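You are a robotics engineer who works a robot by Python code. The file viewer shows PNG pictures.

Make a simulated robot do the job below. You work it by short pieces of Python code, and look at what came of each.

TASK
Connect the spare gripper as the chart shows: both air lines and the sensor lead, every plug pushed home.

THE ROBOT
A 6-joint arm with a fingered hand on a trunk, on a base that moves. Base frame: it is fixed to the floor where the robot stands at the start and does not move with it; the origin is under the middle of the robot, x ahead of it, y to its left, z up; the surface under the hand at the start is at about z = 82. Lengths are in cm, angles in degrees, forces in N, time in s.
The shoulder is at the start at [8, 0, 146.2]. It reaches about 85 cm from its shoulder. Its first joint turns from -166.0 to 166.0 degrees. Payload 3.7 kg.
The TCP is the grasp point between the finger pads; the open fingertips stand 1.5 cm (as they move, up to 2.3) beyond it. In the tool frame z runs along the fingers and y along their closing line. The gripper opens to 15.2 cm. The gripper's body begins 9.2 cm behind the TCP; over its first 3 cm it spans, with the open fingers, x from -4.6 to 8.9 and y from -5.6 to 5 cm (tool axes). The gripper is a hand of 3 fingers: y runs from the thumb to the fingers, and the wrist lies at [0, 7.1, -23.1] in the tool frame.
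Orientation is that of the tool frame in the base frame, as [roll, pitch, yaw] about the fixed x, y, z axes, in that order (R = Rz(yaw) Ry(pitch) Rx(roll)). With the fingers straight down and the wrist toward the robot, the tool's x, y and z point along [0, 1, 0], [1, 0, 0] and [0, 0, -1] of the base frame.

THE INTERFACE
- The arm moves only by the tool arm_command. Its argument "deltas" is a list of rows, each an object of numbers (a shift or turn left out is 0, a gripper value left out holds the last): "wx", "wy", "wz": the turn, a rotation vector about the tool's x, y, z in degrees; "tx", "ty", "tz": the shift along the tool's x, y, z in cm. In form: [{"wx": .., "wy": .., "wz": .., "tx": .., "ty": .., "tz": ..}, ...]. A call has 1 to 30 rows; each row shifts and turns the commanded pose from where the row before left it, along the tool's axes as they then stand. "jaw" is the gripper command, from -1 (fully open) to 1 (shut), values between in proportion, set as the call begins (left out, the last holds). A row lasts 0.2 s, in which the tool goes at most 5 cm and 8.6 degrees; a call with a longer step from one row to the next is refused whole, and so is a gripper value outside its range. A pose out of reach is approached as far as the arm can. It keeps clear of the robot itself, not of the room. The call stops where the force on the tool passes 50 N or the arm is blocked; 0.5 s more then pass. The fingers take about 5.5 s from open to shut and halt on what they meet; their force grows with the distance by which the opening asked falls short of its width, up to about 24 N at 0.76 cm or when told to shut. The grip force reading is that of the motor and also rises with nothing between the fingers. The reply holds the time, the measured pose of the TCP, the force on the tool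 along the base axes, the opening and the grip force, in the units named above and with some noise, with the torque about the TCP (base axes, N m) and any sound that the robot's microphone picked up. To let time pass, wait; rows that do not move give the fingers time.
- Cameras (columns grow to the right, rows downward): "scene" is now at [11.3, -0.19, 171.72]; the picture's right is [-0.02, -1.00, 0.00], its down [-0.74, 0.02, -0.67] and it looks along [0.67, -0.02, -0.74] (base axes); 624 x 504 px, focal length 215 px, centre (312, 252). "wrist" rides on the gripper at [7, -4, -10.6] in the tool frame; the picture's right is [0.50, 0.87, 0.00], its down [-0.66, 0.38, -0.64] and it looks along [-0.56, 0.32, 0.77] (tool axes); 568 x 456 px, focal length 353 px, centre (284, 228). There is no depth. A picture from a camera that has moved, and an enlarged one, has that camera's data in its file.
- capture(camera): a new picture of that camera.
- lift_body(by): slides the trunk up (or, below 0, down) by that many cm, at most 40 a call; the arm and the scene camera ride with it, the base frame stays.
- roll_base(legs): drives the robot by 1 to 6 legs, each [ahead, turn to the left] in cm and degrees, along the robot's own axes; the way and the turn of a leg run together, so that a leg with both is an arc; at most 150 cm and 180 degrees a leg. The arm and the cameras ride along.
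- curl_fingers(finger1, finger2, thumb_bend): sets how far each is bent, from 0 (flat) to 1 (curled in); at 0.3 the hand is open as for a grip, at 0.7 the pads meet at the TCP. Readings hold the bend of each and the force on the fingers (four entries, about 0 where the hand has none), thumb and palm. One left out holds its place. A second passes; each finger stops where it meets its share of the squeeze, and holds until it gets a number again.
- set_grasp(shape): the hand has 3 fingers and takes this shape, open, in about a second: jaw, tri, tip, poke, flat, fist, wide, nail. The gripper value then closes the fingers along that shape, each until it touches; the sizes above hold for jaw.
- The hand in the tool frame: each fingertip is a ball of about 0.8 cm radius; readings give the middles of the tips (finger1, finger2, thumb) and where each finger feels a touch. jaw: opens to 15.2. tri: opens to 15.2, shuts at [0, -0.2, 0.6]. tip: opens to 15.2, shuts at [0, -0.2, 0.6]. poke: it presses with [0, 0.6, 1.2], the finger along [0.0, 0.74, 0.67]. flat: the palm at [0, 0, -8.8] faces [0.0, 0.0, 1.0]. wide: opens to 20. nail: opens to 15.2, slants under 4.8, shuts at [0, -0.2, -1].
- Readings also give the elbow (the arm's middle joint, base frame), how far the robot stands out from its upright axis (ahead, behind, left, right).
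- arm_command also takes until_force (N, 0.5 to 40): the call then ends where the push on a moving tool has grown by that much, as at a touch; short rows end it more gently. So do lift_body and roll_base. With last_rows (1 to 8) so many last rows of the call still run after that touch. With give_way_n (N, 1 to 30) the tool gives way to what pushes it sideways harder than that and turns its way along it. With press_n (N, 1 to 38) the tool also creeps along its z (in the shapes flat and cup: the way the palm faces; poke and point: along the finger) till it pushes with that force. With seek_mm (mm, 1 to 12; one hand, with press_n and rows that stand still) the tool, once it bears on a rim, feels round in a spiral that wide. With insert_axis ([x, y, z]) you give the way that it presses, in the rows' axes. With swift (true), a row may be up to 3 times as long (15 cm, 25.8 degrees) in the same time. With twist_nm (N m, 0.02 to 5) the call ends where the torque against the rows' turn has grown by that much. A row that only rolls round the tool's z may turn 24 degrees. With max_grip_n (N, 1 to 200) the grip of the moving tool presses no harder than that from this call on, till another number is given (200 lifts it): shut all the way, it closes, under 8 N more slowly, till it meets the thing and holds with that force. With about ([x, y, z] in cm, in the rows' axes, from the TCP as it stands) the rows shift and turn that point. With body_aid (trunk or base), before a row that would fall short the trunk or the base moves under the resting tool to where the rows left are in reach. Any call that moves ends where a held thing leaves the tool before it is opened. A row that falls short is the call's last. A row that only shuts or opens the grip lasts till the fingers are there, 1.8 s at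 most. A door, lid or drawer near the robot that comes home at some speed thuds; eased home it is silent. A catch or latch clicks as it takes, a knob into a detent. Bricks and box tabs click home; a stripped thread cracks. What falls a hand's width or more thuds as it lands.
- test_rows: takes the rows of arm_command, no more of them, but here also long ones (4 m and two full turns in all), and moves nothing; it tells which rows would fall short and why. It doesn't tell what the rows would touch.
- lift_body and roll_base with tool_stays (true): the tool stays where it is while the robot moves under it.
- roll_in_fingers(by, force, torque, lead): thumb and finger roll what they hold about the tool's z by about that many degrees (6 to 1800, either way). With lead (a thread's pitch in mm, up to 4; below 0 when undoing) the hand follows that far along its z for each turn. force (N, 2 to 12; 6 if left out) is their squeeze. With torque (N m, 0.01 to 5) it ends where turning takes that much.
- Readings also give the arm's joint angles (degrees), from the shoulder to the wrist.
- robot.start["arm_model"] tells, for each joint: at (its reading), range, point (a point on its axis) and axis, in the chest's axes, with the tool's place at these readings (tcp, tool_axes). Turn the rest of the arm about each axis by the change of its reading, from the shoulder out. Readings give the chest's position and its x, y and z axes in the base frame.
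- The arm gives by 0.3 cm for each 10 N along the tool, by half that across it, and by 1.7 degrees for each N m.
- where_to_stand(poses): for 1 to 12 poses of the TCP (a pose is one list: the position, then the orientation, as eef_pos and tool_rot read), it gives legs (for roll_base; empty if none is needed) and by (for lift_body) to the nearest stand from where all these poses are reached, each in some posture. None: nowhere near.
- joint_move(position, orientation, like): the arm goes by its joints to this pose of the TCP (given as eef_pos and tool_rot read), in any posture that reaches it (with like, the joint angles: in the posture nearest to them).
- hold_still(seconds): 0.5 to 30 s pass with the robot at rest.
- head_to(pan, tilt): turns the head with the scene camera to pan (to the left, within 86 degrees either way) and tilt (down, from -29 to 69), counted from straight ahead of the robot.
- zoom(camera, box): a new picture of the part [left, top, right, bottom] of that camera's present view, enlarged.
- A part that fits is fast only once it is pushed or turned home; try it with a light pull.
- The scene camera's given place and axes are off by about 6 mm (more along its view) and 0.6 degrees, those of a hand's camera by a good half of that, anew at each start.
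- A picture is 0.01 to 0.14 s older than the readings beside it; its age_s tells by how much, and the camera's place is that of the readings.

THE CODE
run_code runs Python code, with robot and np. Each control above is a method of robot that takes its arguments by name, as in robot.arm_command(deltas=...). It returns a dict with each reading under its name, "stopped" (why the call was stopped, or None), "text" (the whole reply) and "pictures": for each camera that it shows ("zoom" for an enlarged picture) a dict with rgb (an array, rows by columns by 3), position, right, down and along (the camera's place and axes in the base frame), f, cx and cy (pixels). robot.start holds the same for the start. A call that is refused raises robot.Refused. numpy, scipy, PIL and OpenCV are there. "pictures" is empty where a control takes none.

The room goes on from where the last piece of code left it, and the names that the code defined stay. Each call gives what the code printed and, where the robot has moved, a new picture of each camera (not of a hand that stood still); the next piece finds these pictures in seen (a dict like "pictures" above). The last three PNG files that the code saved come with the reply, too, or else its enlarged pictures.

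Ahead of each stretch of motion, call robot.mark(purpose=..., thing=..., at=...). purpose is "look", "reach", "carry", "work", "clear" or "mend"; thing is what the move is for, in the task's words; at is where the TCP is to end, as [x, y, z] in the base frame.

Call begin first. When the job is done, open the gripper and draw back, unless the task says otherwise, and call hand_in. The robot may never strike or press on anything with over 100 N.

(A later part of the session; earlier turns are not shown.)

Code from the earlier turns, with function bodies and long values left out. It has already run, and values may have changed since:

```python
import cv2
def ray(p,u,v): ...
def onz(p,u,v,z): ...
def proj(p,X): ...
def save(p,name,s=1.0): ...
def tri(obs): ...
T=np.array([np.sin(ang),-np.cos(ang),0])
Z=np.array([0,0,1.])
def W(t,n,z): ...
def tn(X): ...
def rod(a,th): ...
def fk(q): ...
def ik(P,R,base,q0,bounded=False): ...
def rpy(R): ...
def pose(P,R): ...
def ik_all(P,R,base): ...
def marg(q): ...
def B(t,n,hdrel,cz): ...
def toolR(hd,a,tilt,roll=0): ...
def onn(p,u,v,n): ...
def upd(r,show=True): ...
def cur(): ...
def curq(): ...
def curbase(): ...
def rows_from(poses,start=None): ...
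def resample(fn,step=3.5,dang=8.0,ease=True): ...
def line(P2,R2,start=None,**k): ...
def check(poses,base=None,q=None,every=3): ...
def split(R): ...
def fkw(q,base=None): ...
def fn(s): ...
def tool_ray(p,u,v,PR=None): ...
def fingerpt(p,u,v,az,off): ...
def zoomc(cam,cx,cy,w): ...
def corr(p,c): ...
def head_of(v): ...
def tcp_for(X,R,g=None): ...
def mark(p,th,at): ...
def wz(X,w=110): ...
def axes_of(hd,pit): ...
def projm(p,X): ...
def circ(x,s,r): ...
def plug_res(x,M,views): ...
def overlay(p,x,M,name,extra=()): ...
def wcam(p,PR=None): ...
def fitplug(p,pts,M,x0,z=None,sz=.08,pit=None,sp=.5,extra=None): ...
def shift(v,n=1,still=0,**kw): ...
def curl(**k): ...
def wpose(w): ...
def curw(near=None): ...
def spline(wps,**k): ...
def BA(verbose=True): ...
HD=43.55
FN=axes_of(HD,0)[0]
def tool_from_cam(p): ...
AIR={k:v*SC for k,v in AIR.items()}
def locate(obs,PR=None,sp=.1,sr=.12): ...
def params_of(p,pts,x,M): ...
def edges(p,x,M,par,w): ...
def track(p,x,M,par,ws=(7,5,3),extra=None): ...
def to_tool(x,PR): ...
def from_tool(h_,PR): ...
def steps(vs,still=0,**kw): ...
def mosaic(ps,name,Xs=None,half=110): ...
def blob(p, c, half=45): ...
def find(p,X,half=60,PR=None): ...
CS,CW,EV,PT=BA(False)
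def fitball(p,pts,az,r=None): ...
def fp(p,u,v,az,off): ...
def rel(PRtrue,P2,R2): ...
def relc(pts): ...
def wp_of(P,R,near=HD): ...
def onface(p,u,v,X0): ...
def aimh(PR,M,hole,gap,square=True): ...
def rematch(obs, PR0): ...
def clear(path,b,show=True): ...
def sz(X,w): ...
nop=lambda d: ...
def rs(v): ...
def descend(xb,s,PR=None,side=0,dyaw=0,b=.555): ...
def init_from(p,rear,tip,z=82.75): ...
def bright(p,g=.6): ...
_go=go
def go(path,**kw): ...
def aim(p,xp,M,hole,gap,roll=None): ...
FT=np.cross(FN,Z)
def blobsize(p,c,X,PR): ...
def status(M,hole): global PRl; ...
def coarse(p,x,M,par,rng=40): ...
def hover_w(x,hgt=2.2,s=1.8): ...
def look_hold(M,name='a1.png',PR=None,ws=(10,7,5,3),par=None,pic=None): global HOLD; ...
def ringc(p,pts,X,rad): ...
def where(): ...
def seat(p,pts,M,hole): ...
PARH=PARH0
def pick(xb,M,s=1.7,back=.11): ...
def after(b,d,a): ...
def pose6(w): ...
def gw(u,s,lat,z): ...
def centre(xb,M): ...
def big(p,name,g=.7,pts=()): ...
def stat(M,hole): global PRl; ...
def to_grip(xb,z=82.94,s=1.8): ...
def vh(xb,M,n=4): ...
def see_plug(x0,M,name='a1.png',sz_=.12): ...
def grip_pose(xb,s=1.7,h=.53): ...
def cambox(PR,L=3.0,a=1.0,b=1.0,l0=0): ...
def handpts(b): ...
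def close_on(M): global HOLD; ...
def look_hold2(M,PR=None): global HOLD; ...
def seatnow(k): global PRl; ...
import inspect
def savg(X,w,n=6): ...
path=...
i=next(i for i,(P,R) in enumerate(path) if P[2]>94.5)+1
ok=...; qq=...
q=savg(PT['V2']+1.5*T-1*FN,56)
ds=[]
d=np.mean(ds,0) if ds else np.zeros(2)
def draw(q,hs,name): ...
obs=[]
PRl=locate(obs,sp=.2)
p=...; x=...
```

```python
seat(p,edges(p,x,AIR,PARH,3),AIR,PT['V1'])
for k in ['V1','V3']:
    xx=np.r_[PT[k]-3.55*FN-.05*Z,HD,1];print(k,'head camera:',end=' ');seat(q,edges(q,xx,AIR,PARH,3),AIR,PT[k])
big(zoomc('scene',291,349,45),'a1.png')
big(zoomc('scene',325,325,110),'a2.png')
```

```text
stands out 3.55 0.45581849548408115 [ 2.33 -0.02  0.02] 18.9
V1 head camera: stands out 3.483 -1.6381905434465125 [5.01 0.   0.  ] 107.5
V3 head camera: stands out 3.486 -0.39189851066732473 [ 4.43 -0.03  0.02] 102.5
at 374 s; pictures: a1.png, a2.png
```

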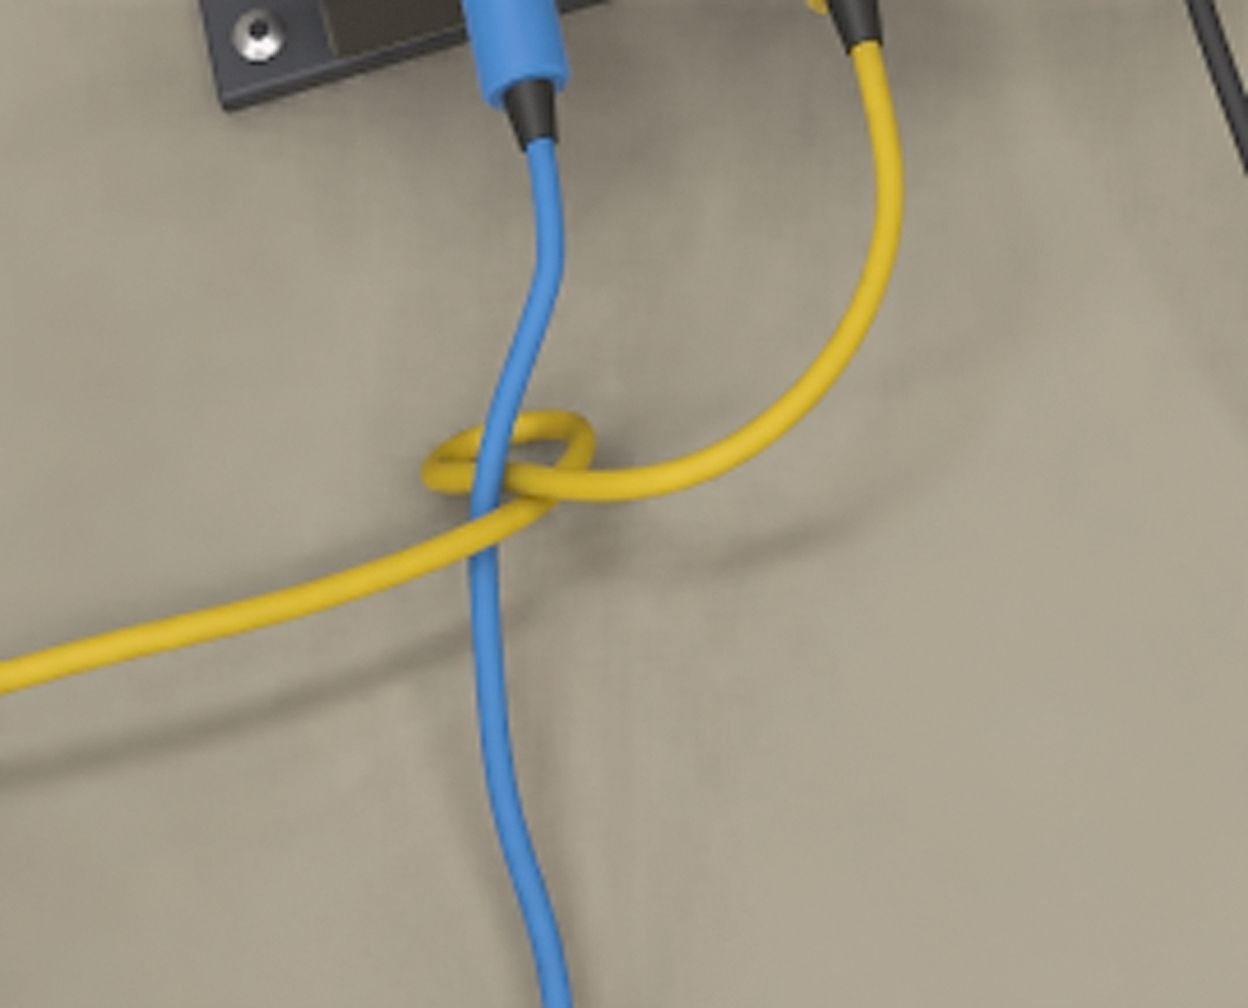

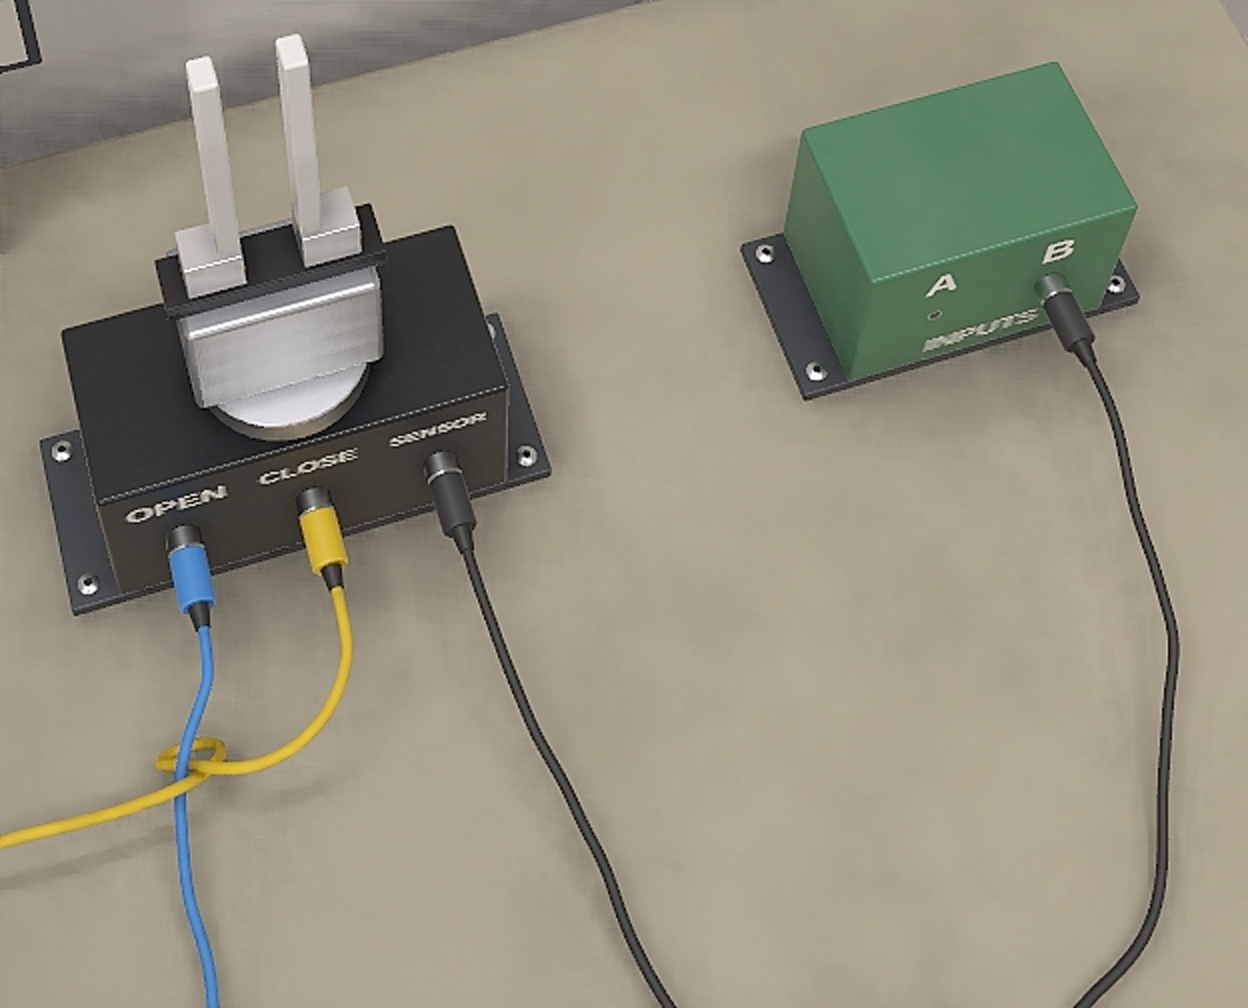

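Request:
hand_in()

```text
Handed in.
```

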